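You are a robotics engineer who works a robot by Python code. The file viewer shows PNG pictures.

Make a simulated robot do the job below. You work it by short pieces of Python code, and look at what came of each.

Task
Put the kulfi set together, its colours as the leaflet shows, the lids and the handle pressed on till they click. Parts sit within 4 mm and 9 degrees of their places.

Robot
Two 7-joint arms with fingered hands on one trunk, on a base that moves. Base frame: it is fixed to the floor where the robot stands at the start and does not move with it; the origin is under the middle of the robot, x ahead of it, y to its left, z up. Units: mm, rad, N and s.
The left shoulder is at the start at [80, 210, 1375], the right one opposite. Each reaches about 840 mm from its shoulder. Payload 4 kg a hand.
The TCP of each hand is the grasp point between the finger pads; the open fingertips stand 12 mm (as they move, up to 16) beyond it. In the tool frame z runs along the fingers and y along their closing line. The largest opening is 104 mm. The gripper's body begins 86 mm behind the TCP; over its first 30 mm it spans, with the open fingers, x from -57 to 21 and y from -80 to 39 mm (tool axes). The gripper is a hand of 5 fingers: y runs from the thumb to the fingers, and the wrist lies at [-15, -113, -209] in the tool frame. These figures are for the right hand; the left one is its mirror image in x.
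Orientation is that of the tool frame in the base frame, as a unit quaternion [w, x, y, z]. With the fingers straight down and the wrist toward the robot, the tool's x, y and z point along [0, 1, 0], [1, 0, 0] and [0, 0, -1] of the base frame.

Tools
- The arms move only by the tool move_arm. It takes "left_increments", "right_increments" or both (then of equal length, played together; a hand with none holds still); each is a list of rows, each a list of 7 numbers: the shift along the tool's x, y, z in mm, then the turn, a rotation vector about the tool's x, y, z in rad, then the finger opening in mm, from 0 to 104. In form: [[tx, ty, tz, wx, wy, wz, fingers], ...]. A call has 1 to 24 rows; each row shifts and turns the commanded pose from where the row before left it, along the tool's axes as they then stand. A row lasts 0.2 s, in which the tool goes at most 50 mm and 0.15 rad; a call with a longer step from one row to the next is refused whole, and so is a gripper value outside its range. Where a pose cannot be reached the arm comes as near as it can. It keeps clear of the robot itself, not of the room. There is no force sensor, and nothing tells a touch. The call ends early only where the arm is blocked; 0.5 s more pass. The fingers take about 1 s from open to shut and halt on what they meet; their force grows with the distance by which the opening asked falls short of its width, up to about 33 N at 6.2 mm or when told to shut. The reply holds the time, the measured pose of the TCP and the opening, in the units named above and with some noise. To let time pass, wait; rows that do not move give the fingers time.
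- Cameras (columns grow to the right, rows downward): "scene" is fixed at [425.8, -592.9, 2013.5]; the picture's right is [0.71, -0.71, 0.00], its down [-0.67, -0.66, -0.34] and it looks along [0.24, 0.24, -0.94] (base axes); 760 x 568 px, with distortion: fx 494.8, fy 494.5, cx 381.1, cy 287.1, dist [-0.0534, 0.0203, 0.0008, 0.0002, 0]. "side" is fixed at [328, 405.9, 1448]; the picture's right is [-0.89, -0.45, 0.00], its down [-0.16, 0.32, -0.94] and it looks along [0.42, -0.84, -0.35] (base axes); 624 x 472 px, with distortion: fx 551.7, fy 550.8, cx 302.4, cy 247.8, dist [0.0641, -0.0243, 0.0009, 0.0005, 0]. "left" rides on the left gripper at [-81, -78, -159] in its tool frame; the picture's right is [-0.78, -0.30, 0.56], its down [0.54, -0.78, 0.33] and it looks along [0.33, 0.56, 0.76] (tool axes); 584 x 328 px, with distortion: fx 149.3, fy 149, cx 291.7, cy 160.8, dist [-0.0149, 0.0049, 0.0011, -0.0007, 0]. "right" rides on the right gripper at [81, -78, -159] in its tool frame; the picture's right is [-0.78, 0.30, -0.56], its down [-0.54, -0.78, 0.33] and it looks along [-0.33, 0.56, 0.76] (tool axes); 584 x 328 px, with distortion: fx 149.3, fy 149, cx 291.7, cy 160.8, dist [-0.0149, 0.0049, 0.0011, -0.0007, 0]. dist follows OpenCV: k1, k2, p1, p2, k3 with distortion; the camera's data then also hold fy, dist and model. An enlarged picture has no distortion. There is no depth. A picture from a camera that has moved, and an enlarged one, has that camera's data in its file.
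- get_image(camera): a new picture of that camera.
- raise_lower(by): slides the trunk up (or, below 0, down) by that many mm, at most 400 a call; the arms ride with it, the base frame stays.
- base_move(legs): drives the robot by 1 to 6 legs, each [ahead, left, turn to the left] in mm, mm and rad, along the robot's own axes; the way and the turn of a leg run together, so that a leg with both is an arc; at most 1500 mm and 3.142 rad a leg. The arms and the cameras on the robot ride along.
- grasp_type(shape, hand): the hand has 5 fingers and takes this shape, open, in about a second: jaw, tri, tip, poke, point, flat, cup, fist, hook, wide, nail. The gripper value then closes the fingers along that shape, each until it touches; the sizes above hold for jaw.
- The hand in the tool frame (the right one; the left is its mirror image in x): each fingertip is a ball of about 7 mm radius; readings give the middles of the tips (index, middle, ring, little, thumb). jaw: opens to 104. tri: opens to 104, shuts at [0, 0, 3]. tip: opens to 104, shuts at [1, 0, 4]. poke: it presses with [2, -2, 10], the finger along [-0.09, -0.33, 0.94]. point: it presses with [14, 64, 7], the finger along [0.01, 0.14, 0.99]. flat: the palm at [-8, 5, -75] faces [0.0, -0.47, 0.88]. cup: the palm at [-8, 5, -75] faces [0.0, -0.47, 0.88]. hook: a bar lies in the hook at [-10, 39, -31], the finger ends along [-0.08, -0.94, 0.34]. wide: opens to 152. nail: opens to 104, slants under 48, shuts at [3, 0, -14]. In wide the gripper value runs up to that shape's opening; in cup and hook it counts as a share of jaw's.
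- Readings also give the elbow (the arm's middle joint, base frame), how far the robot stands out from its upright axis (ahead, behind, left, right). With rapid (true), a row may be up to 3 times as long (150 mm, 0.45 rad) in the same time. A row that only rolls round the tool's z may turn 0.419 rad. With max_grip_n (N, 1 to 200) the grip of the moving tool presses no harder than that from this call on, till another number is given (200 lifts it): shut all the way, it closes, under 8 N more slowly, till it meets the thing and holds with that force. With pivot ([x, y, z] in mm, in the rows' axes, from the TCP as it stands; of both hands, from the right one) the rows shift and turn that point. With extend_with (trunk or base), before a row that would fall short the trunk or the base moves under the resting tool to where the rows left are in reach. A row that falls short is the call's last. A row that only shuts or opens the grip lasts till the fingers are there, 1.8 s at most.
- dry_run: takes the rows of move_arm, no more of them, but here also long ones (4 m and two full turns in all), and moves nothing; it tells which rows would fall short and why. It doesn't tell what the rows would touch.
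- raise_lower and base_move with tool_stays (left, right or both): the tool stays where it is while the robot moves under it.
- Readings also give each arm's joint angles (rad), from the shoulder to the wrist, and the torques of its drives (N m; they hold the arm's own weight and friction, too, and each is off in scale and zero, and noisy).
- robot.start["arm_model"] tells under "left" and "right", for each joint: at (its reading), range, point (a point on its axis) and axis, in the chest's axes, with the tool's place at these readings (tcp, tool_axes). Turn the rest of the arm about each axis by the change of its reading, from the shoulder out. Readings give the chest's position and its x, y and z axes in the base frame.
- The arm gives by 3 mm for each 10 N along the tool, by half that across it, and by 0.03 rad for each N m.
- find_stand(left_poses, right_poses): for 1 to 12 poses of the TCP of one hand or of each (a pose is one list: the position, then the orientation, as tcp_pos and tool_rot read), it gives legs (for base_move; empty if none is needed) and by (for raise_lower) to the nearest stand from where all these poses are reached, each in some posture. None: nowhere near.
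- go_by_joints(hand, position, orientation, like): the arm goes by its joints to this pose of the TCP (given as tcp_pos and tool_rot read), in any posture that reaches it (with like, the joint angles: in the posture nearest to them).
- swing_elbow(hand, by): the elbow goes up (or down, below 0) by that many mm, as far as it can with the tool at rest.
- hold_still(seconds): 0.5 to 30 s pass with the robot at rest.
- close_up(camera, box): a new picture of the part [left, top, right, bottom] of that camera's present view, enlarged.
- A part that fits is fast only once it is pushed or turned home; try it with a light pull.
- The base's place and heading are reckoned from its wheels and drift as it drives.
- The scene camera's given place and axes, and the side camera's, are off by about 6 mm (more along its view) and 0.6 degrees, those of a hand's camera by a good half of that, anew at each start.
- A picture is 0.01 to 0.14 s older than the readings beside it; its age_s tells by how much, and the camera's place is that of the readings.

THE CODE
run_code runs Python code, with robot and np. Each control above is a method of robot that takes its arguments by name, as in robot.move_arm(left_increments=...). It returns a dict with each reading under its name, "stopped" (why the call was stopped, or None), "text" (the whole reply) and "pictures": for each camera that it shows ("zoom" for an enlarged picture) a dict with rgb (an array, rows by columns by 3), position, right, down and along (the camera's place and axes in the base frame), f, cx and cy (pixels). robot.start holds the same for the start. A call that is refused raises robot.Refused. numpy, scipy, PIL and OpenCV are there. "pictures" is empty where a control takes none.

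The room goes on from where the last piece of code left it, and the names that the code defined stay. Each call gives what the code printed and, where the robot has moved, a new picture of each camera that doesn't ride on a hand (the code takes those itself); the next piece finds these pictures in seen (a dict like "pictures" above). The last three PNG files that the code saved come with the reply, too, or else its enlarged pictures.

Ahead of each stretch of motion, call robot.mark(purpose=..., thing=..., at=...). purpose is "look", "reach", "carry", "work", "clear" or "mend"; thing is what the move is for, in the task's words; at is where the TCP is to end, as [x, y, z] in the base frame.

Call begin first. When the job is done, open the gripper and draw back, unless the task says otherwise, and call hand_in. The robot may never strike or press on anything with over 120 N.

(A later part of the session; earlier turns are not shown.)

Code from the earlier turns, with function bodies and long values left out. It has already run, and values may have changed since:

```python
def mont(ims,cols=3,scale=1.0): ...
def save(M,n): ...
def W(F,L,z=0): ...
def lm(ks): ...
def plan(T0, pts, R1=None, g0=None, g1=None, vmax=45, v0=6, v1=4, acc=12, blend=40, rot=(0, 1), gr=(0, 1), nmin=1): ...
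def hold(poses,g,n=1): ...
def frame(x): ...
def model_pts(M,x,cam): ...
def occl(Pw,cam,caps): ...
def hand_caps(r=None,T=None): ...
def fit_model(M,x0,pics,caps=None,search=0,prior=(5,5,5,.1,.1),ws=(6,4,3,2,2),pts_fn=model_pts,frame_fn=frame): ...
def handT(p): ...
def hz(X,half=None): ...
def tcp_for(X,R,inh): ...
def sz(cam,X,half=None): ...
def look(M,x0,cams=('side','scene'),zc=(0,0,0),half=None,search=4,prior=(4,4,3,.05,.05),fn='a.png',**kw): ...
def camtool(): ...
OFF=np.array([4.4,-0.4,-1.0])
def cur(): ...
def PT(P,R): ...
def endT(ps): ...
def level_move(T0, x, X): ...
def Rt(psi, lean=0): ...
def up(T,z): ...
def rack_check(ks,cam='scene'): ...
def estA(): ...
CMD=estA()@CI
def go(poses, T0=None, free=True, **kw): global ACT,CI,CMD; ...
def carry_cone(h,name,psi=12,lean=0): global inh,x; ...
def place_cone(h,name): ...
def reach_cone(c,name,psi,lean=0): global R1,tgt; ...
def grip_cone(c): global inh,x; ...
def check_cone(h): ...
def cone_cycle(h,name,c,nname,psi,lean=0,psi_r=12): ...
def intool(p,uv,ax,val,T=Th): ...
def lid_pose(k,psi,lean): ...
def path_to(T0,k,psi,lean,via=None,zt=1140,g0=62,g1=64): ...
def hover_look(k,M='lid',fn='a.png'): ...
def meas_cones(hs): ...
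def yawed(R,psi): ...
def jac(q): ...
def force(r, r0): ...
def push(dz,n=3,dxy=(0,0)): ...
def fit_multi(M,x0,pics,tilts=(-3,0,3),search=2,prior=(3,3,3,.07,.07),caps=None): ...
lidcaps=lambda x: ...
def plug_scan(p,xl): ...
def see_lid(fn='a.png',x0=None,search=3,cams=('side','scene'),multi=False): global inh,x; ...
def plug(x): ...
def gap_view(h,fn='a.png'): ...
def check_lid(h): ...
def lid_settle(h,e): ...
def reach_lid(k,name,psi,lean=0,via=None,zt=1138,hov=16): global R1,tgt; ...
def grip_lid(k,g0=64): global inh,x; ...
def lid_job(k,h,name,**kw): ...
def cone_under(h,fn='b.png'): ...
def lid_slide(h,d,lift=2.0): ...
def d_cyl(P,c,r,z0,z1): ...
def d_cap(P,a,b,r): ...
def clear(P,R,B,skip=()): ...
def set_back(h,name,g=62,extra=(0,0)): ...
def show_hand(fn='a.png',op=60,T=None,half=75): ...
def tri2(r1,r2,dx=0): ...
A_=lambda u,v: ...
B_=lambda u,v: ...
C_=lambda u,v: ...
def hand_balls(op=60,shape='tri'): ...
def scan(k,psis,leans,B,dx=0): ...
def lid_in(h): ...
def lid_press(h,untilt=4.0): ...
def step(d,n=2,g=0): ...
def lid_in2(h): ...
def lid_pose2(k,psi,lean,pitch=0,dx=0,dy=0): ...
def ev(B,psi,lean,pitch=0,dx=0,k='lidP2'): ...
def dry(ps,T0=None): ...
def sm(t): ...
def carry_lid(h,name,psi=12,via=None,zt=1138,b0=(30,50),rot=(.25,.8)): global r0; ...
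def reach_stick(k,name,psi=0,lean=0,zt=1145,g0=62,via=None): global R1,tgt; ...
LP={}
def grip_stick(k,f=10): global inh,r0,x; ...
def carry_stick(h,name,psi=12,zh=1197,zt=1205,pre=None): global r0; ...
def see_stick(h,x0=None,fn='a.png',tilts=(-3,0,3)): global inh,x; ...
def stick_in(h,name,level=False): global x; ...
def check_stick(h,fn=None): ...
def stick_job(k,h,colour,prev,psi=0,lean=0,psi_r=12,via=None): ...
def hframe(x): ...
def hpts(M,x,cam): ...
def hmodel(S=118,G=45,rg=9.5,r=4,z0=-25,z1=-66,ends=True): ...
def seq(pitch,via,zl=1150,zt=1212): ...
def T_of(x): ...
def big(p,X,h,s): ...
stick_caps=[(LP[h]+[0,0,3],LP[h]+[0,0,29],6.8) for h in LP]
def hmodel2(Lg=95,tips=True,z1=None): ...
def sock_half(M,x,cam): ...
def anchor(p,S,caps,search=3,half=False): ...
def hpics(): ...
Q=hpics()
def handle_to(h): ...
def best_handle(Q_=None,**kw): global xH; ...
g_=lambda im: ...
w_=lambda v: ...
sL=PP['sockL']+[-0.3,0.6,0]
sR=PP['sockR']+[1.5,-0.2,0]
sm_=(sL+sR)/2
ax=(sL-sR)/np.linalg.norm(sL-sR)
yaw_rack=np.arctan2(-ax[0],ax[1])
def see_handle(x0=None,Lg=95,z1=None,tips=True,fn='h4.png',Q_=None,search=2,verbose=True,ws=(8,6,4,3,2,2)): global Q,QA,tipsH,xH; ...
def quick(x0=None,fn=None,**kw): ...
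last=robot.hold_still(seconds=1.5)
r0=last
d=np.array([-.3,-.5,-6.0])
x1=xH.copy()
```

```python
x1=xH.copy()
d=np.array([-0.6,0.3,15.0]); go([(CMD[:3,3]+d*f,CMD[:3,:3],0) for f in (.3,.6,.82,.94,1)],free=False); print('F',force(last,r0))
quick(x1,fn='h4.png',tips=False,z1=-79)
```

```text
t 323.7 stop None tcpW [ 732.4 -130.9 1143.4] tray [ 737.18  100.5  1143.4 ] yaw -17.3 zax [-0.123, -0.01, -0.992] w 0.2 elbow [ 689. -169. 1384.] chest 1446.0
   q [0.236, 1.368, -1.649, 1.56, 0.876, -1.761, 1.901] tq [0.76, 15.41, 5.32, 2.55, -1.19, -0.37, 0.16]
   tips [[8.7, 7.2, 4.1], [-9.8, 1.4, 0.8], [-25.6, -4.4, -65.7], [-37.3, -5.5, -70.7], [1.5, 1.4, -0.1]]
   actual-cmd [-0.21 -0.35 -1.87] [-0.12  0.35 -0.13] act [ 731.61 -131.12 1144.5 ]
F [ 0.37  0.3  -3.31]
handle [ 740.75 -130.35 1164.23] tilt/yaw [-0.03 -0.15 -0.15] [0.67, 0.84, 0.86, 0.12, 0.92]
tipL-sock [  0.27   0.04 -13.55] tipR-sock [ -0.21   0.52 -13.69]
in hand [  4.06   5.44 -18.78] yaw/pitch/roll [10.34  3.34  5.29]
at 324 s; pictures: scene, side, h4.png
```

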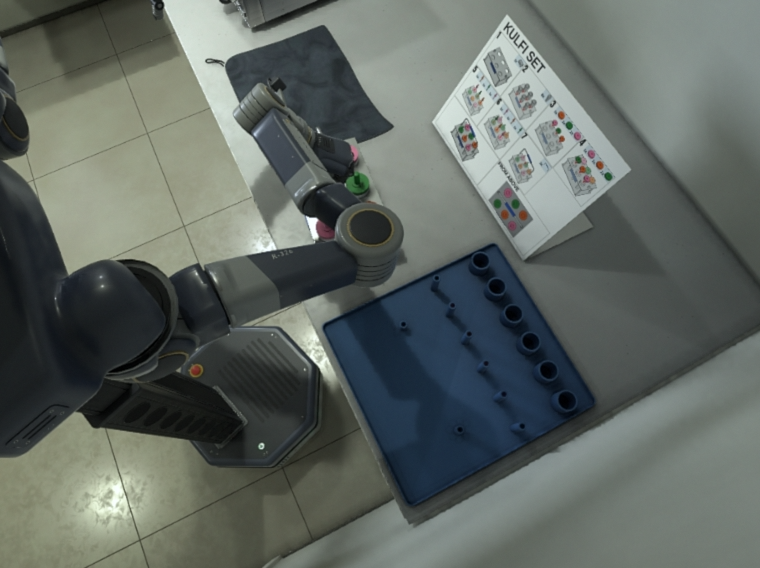

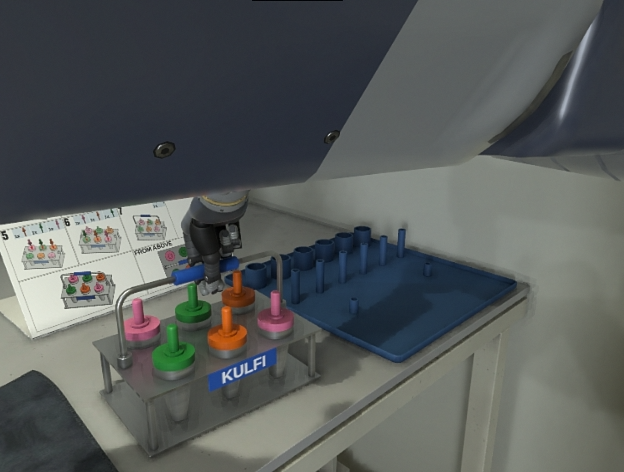

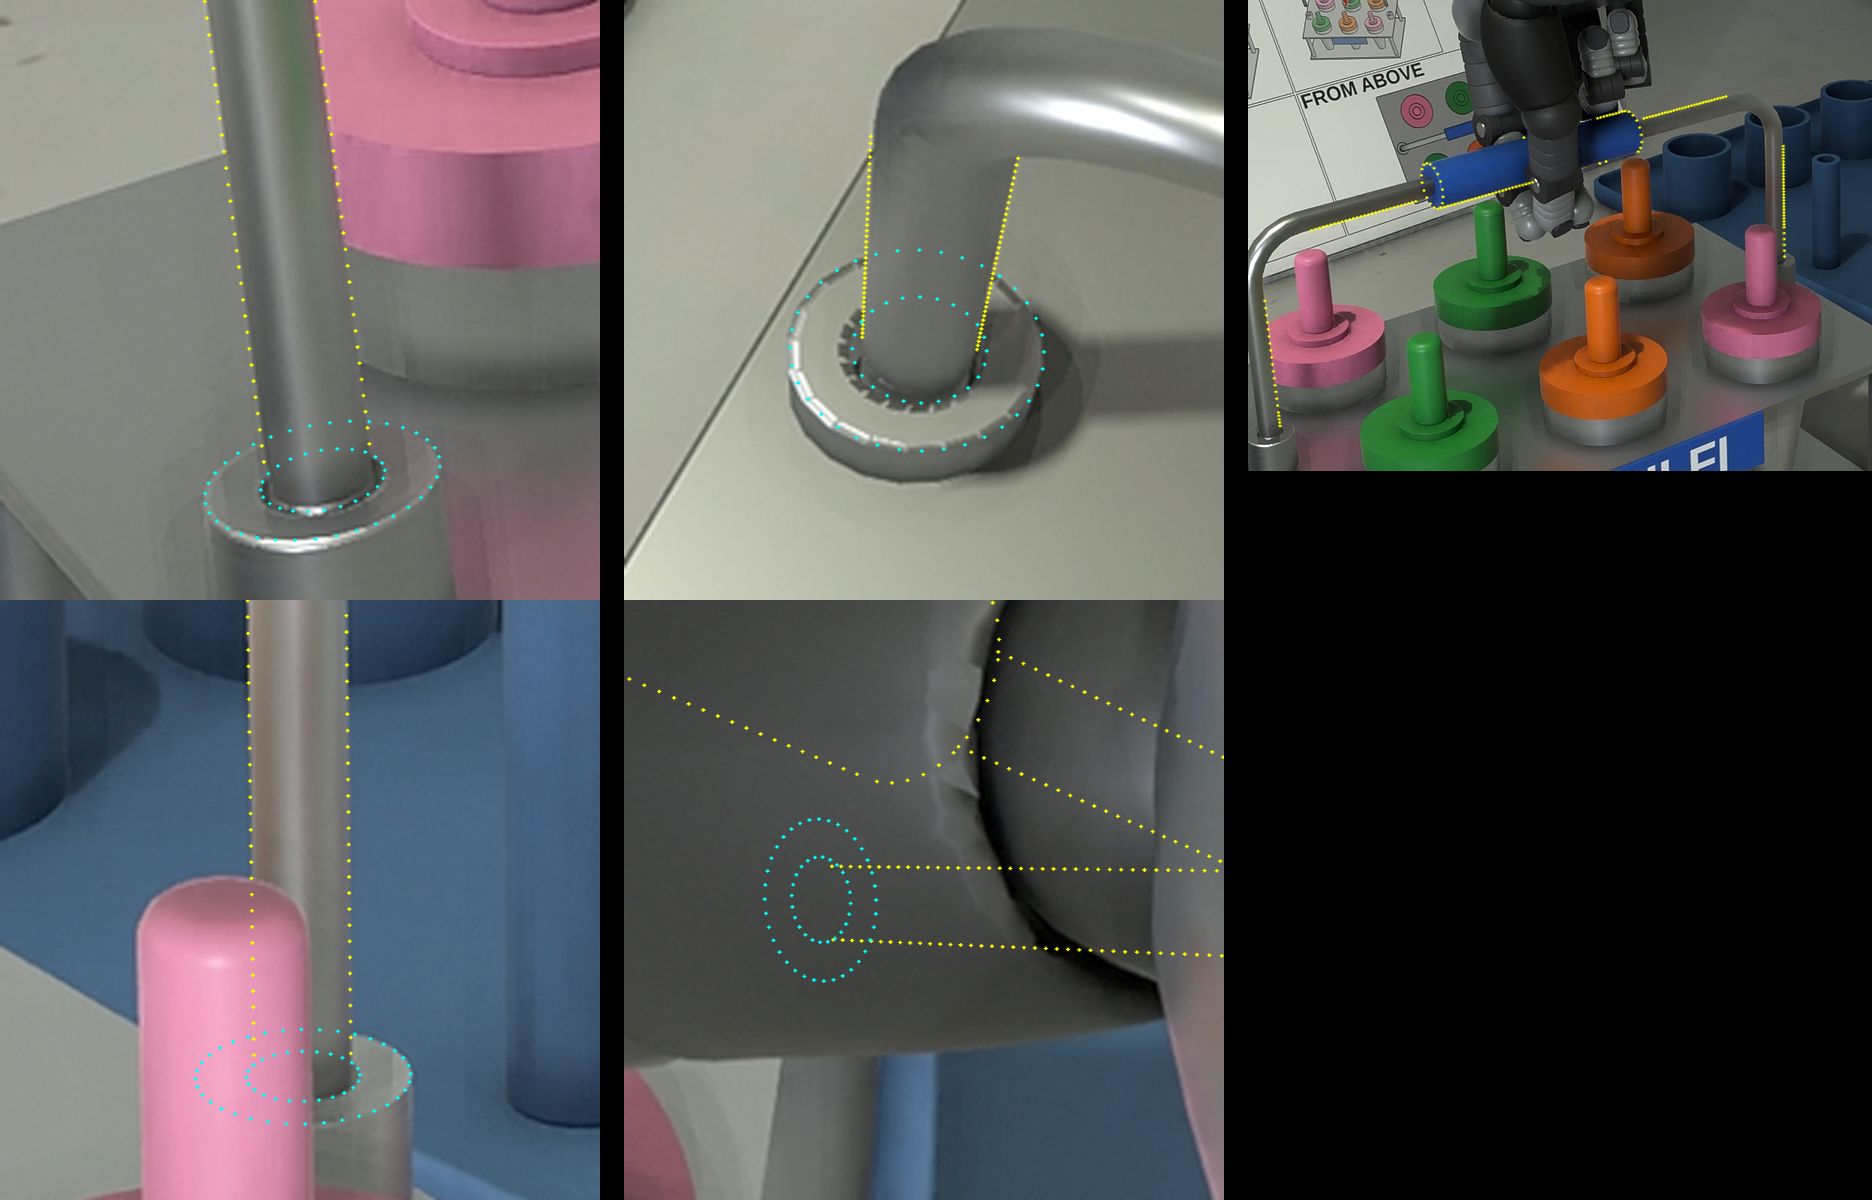

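```python
nrm=np.r_[ax[1],-ax[0],0]; P0=CMD[:3,3].copy(); R0=CMD[:3,:3].copy()
Pa=P0+nrm*1.5+[0,0,-1]; Pb=P0+nrm*7+[0,0,12]; Pc=np.r_[Pb[:2],1228]; Pe=W(745,-170,1228)
ps0=[(Pa,R0,46)]
ps1=plan(PT(Pa,R0),[Pb,Pc,Pe],Rt(0),46,90,vmax=40,v0=5,v1=4,acc=9,blend=[(5,5),(22,70)],rot=(.25,.9),gr=(.25,.85))
ps=[(P0,R0,46),(Pa,R0,46)]+ps1
# clearance of the hand model to the handle and the sticks along the way
Th=T_of(xH); hp=lambda v:(Th@np.r_[v,1])[:3]
for P_,R_,g in ps:
    B=hand_balls(g); X=B[:,:3]@R_.T+P_
    dh=np.min(np.minimum(d_cap(X,hp([0,-44,0]),hp([0,44,0]),9),d_cap(X,hp([0,-118,0]),hp([0,118,0]),4))-B[:,3]); ds=min(np.min(d_cyl(X,LP[h],6,1092,1127)-B[:,3]) for h in LP)
    print(np.round(P_),round(g),round(dh,1),round(ds,1))
print(dry(ps))
```

```text
[ 732. -131. 1146.] 46 -0.7 8.3
[ 733. -131. 1145.] 46 -1.3 7.4
[ 736. -133. 1153.] 46 7.1 12.0
[ 738. -134. 1169.] 46 11.0 25.4
[ 738. -134. 1193.] 46 16.9 48.6
[ 735. -144. 1220.] 46 37.9 75.6
[ 724. -178. 1227.] 53 49.1 83.8
[ 713. -213. 1228.] 61 55.5 83.5
[ 702. -248. 1228.] 69 55.0 90.9
[ 691. -283. 1228.] 77 66.7 108.9
[ 680. -318. 1228.] 85 92.7 132.8
[ 670. -347. 1228.] 90 118.9 156.0
[ 664. -369. 1228.] 90 138.8 175.0
[ 659. -384. 1228.] 90 152.3 188.1
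[ 657. -391. 1228.] 90 159.1 194.7
15 every row is in reach
True
at 324 s; pictures: scene, side
```

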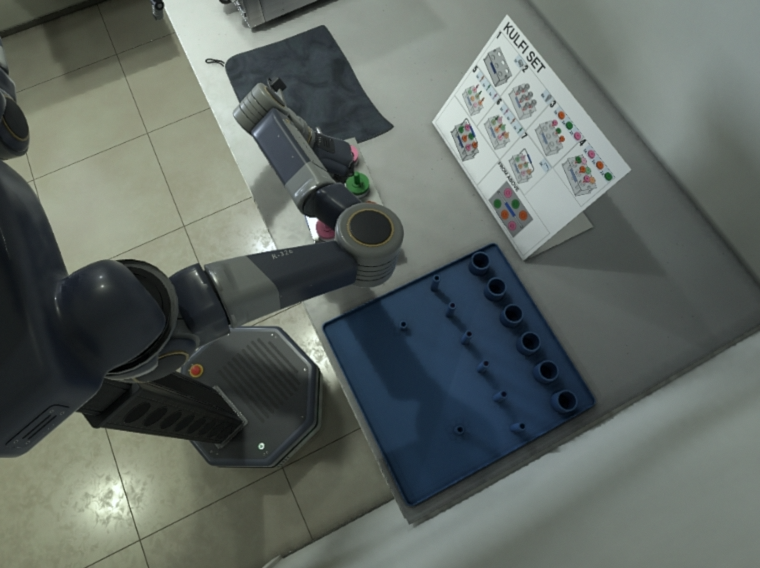

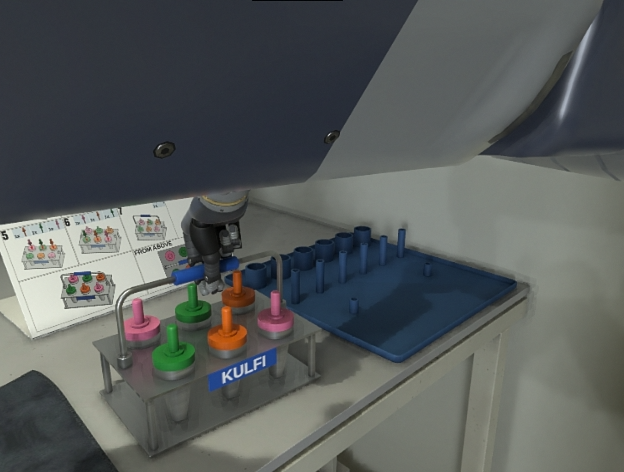

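```python
robot.mark(purpose='clear',thing='the handle',at=list(Pe-OFF))
go([(P0,R0,46)],free=False); assert last['right_width']>38 and last['right_fingertips'][4][1]<-24 and min(last['right_fingertips'][0][1],last['right_fingertips'][1][1])>24
ps=plan(CMD,[Pb,Pc,Pe],Rt(0),46,90,vmax=40,v0=5,v1=4,acc=9,blend=[(5,5),(22,70)],rot=(.25,.9),gr=(.25,.85))
go(ps)
for h in LP: check_lid(h); check_stick(h)
rc=rack_check(['sockL','sockR'])
c=np.r_[sm_[:2],1110]
F_=[sz('side',c,125),sz('scene',c,125)]
pics=[sz('side',sL+[0,0,40],60),sz('side',sR+[0,0,40],60),sz('side',c+[0,0,50],60),sz('scene',sL+[0,0,45]),sz('scene',sR+[0,0,45])]
xx,q,ims=fit_model(hmodel2(95,False,-79),xH,pics,stick_caps,search=2,prior=(3,3,3,.05,.05,.05),pts_fn=hpts,frame_fn=hframe); Th=T_of(xx)
print('handle',xx[:3],np.degrees(xx[3:]-[0,0,yaw_rack]),q,[(Th@np.r_[0,s*118,-95,1])[:3]-S for s,S in ((1,sL),(-1,sR))])
z=robot.close_up(camera='side',box=[145,228,225,288])['pictures']['zoom']['rgb']; z2=robot.close_up(camera='side',box=[48,255,128,315])['pictures']['zoom']['rgb']
save(mont([F_[0]['rgb'],F_[1]['rgb'],z2,z],2),'fin.png')
```

```text
t 325.5 stop None tcpW [ 732.5 -132.  1145. ] tray [ 737.61   99.49 1145.  ] yaw -17.3 zax [-0.12, -0.008, -0.993] w 45.6 elbow [ 691. -170. 1383.] chest 1444.4
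   q [0.239, 1.368, -1.646, 1.564, 0.876, -1.759, 1.901] tq [0.32, 14.24, 4.47, 2.08, -0.88, -0.31, 0.07]
   tips [[8.8, 30.6, 4.1], [-8.8, 30.1, 3.9], [-25.7, -8.4, -55.7], [-35.8, -7.5, -61.6], [0.4, -31.6, 2.6]]
   actual-cmd [ 0.84 -0.88  0.38] [-0.09  0.09 -0.15] act [ 732.66 -131.64 1146.74]
t 328.9 stop None tcpW [ 658.7 -390.9 1226.6] tray [ 746.94 -169.56 1226.6 ] yaw 0.1 zax [-0.002, 0.003, -1.0] w 91.3 elbow [ 500. -453. 1460.] chest 1446.5
   q [1.47, 1.616, -1.634, 2.201, 0.979, -1.197, 1.182] tq [-0.14, 11.05, 4.42, 1.47, -0.92, 0.17, 0.08]
   tips [[9.0, 51.3, 3.5], [-9.2, 51.9, 2.9], [-25.3, -7.5, -56.0], [-35.8, -7.5, -61.6], [-0.6, -52.8, 2.7]]
   actual-cmd [ 0.83 -0.1  -1.6 ] [0.23 0.1  0.14] act [ 657.53 -390.81 1226.4 ]
lid on hBL [ 815.26  -79.7  1091.93] [0.21 0.26] [0.69, 0.74] off the hole [1.19 1.54]
stick on hBL [0.65 1.34 2.77] [-0.31  1.44] [0.59, 0.73]
lid on hBM [ 782.23 -149.35 1091.93] [0.45 0.13] [0.63, 0.57] off the hole [0.16 0.86]
stick on hBM [-0.25  0.77  2.85] [0.32 0.89] [0.69, 0.8]
lid on hBR [ 751.87 -218.09 1092.09] [ 0.3  -0.19] [0.65, 0.63] off the hole [1.78 1.  ]
stick on hBR [1.59 0.89 2.96] [ 1.37 -0.32] [0.64, 0.78]
lid on hFL [ 730.19  -43.49 1092.02] [0.21 0.49] [0.66, 0.61] off the hole [-0.48 -1.04]
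stick on hFL [-0.41 -0.51  2.98] [-0.21  0.38] [0.63, 0.69]
lid on hFM [ 699.31 -111.81 1091.86] [0.32 0.4 ] [0.71, 0.42] off the hole [ 0.63 -0.49]
stick on hFM [ 0.3  -0.85  2.63] [-0.13 -0.96] [0.66, 0.57]
lid on hFR [ 667.14 -181.44 1091.78] [0.22 0.29] [0.72, 0.39] off the hole [ 0.57 -1.1 ]
stick on hFR [0.36 0.28 3.38] [-0.36 -1.19] [0.49, 0.31]
  sockL [-0.26  0.54] [8.64 4.99] 0.84
  sockR [ 2.28 -0.11] [8.55 4.5 ] 0.8
handle [ 741.32 -131.01 1163.85] [ 0.13  0.13 -0.1 ] [0.85, 0.93, 0.81, 0.76, 0.86] [array([  0.27,  -0.29, -13.86]), array([  0.01,   0.09, -14.13])]
at 329 s; pictures: scene, side, fin.png
```

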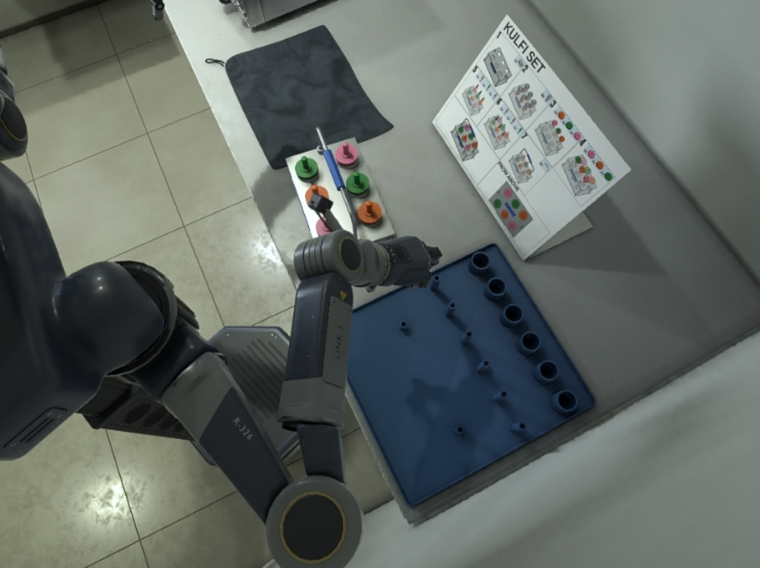

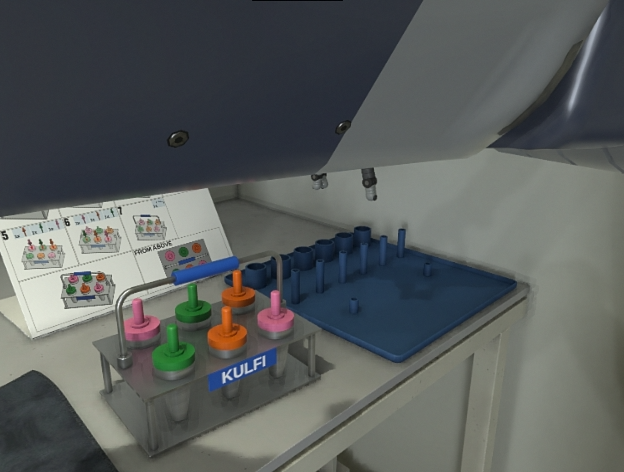

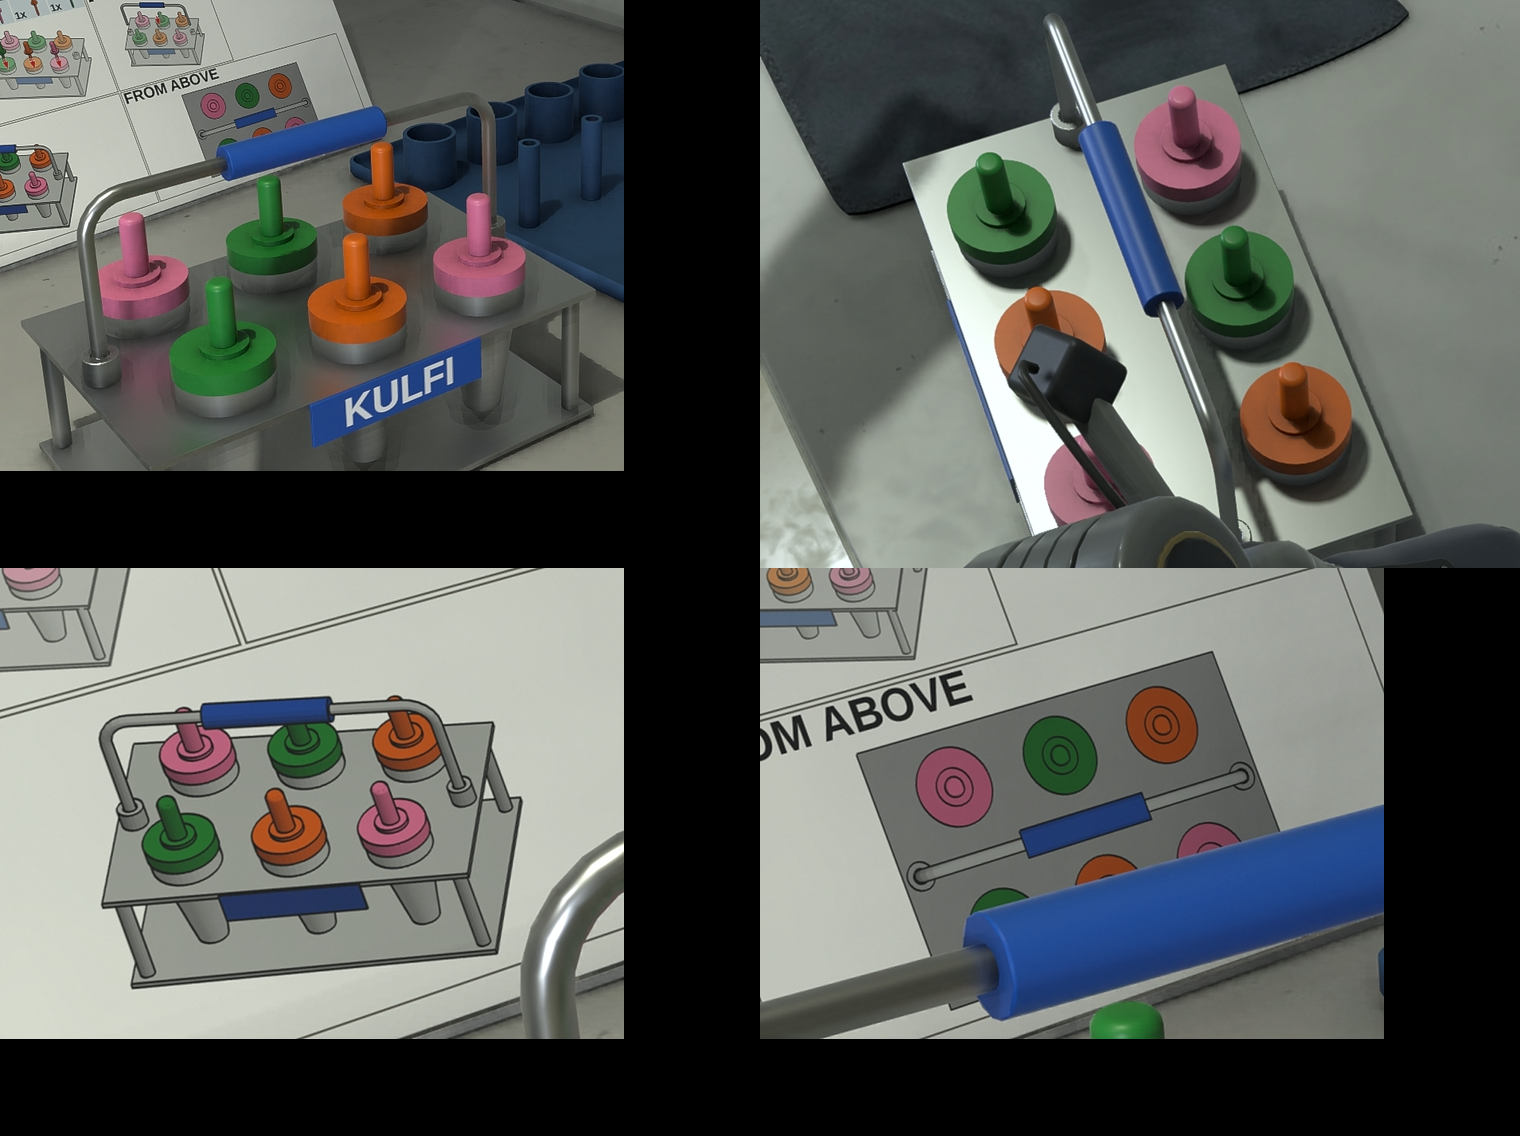

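Request:
hand_in()

```text
Handed in.
```

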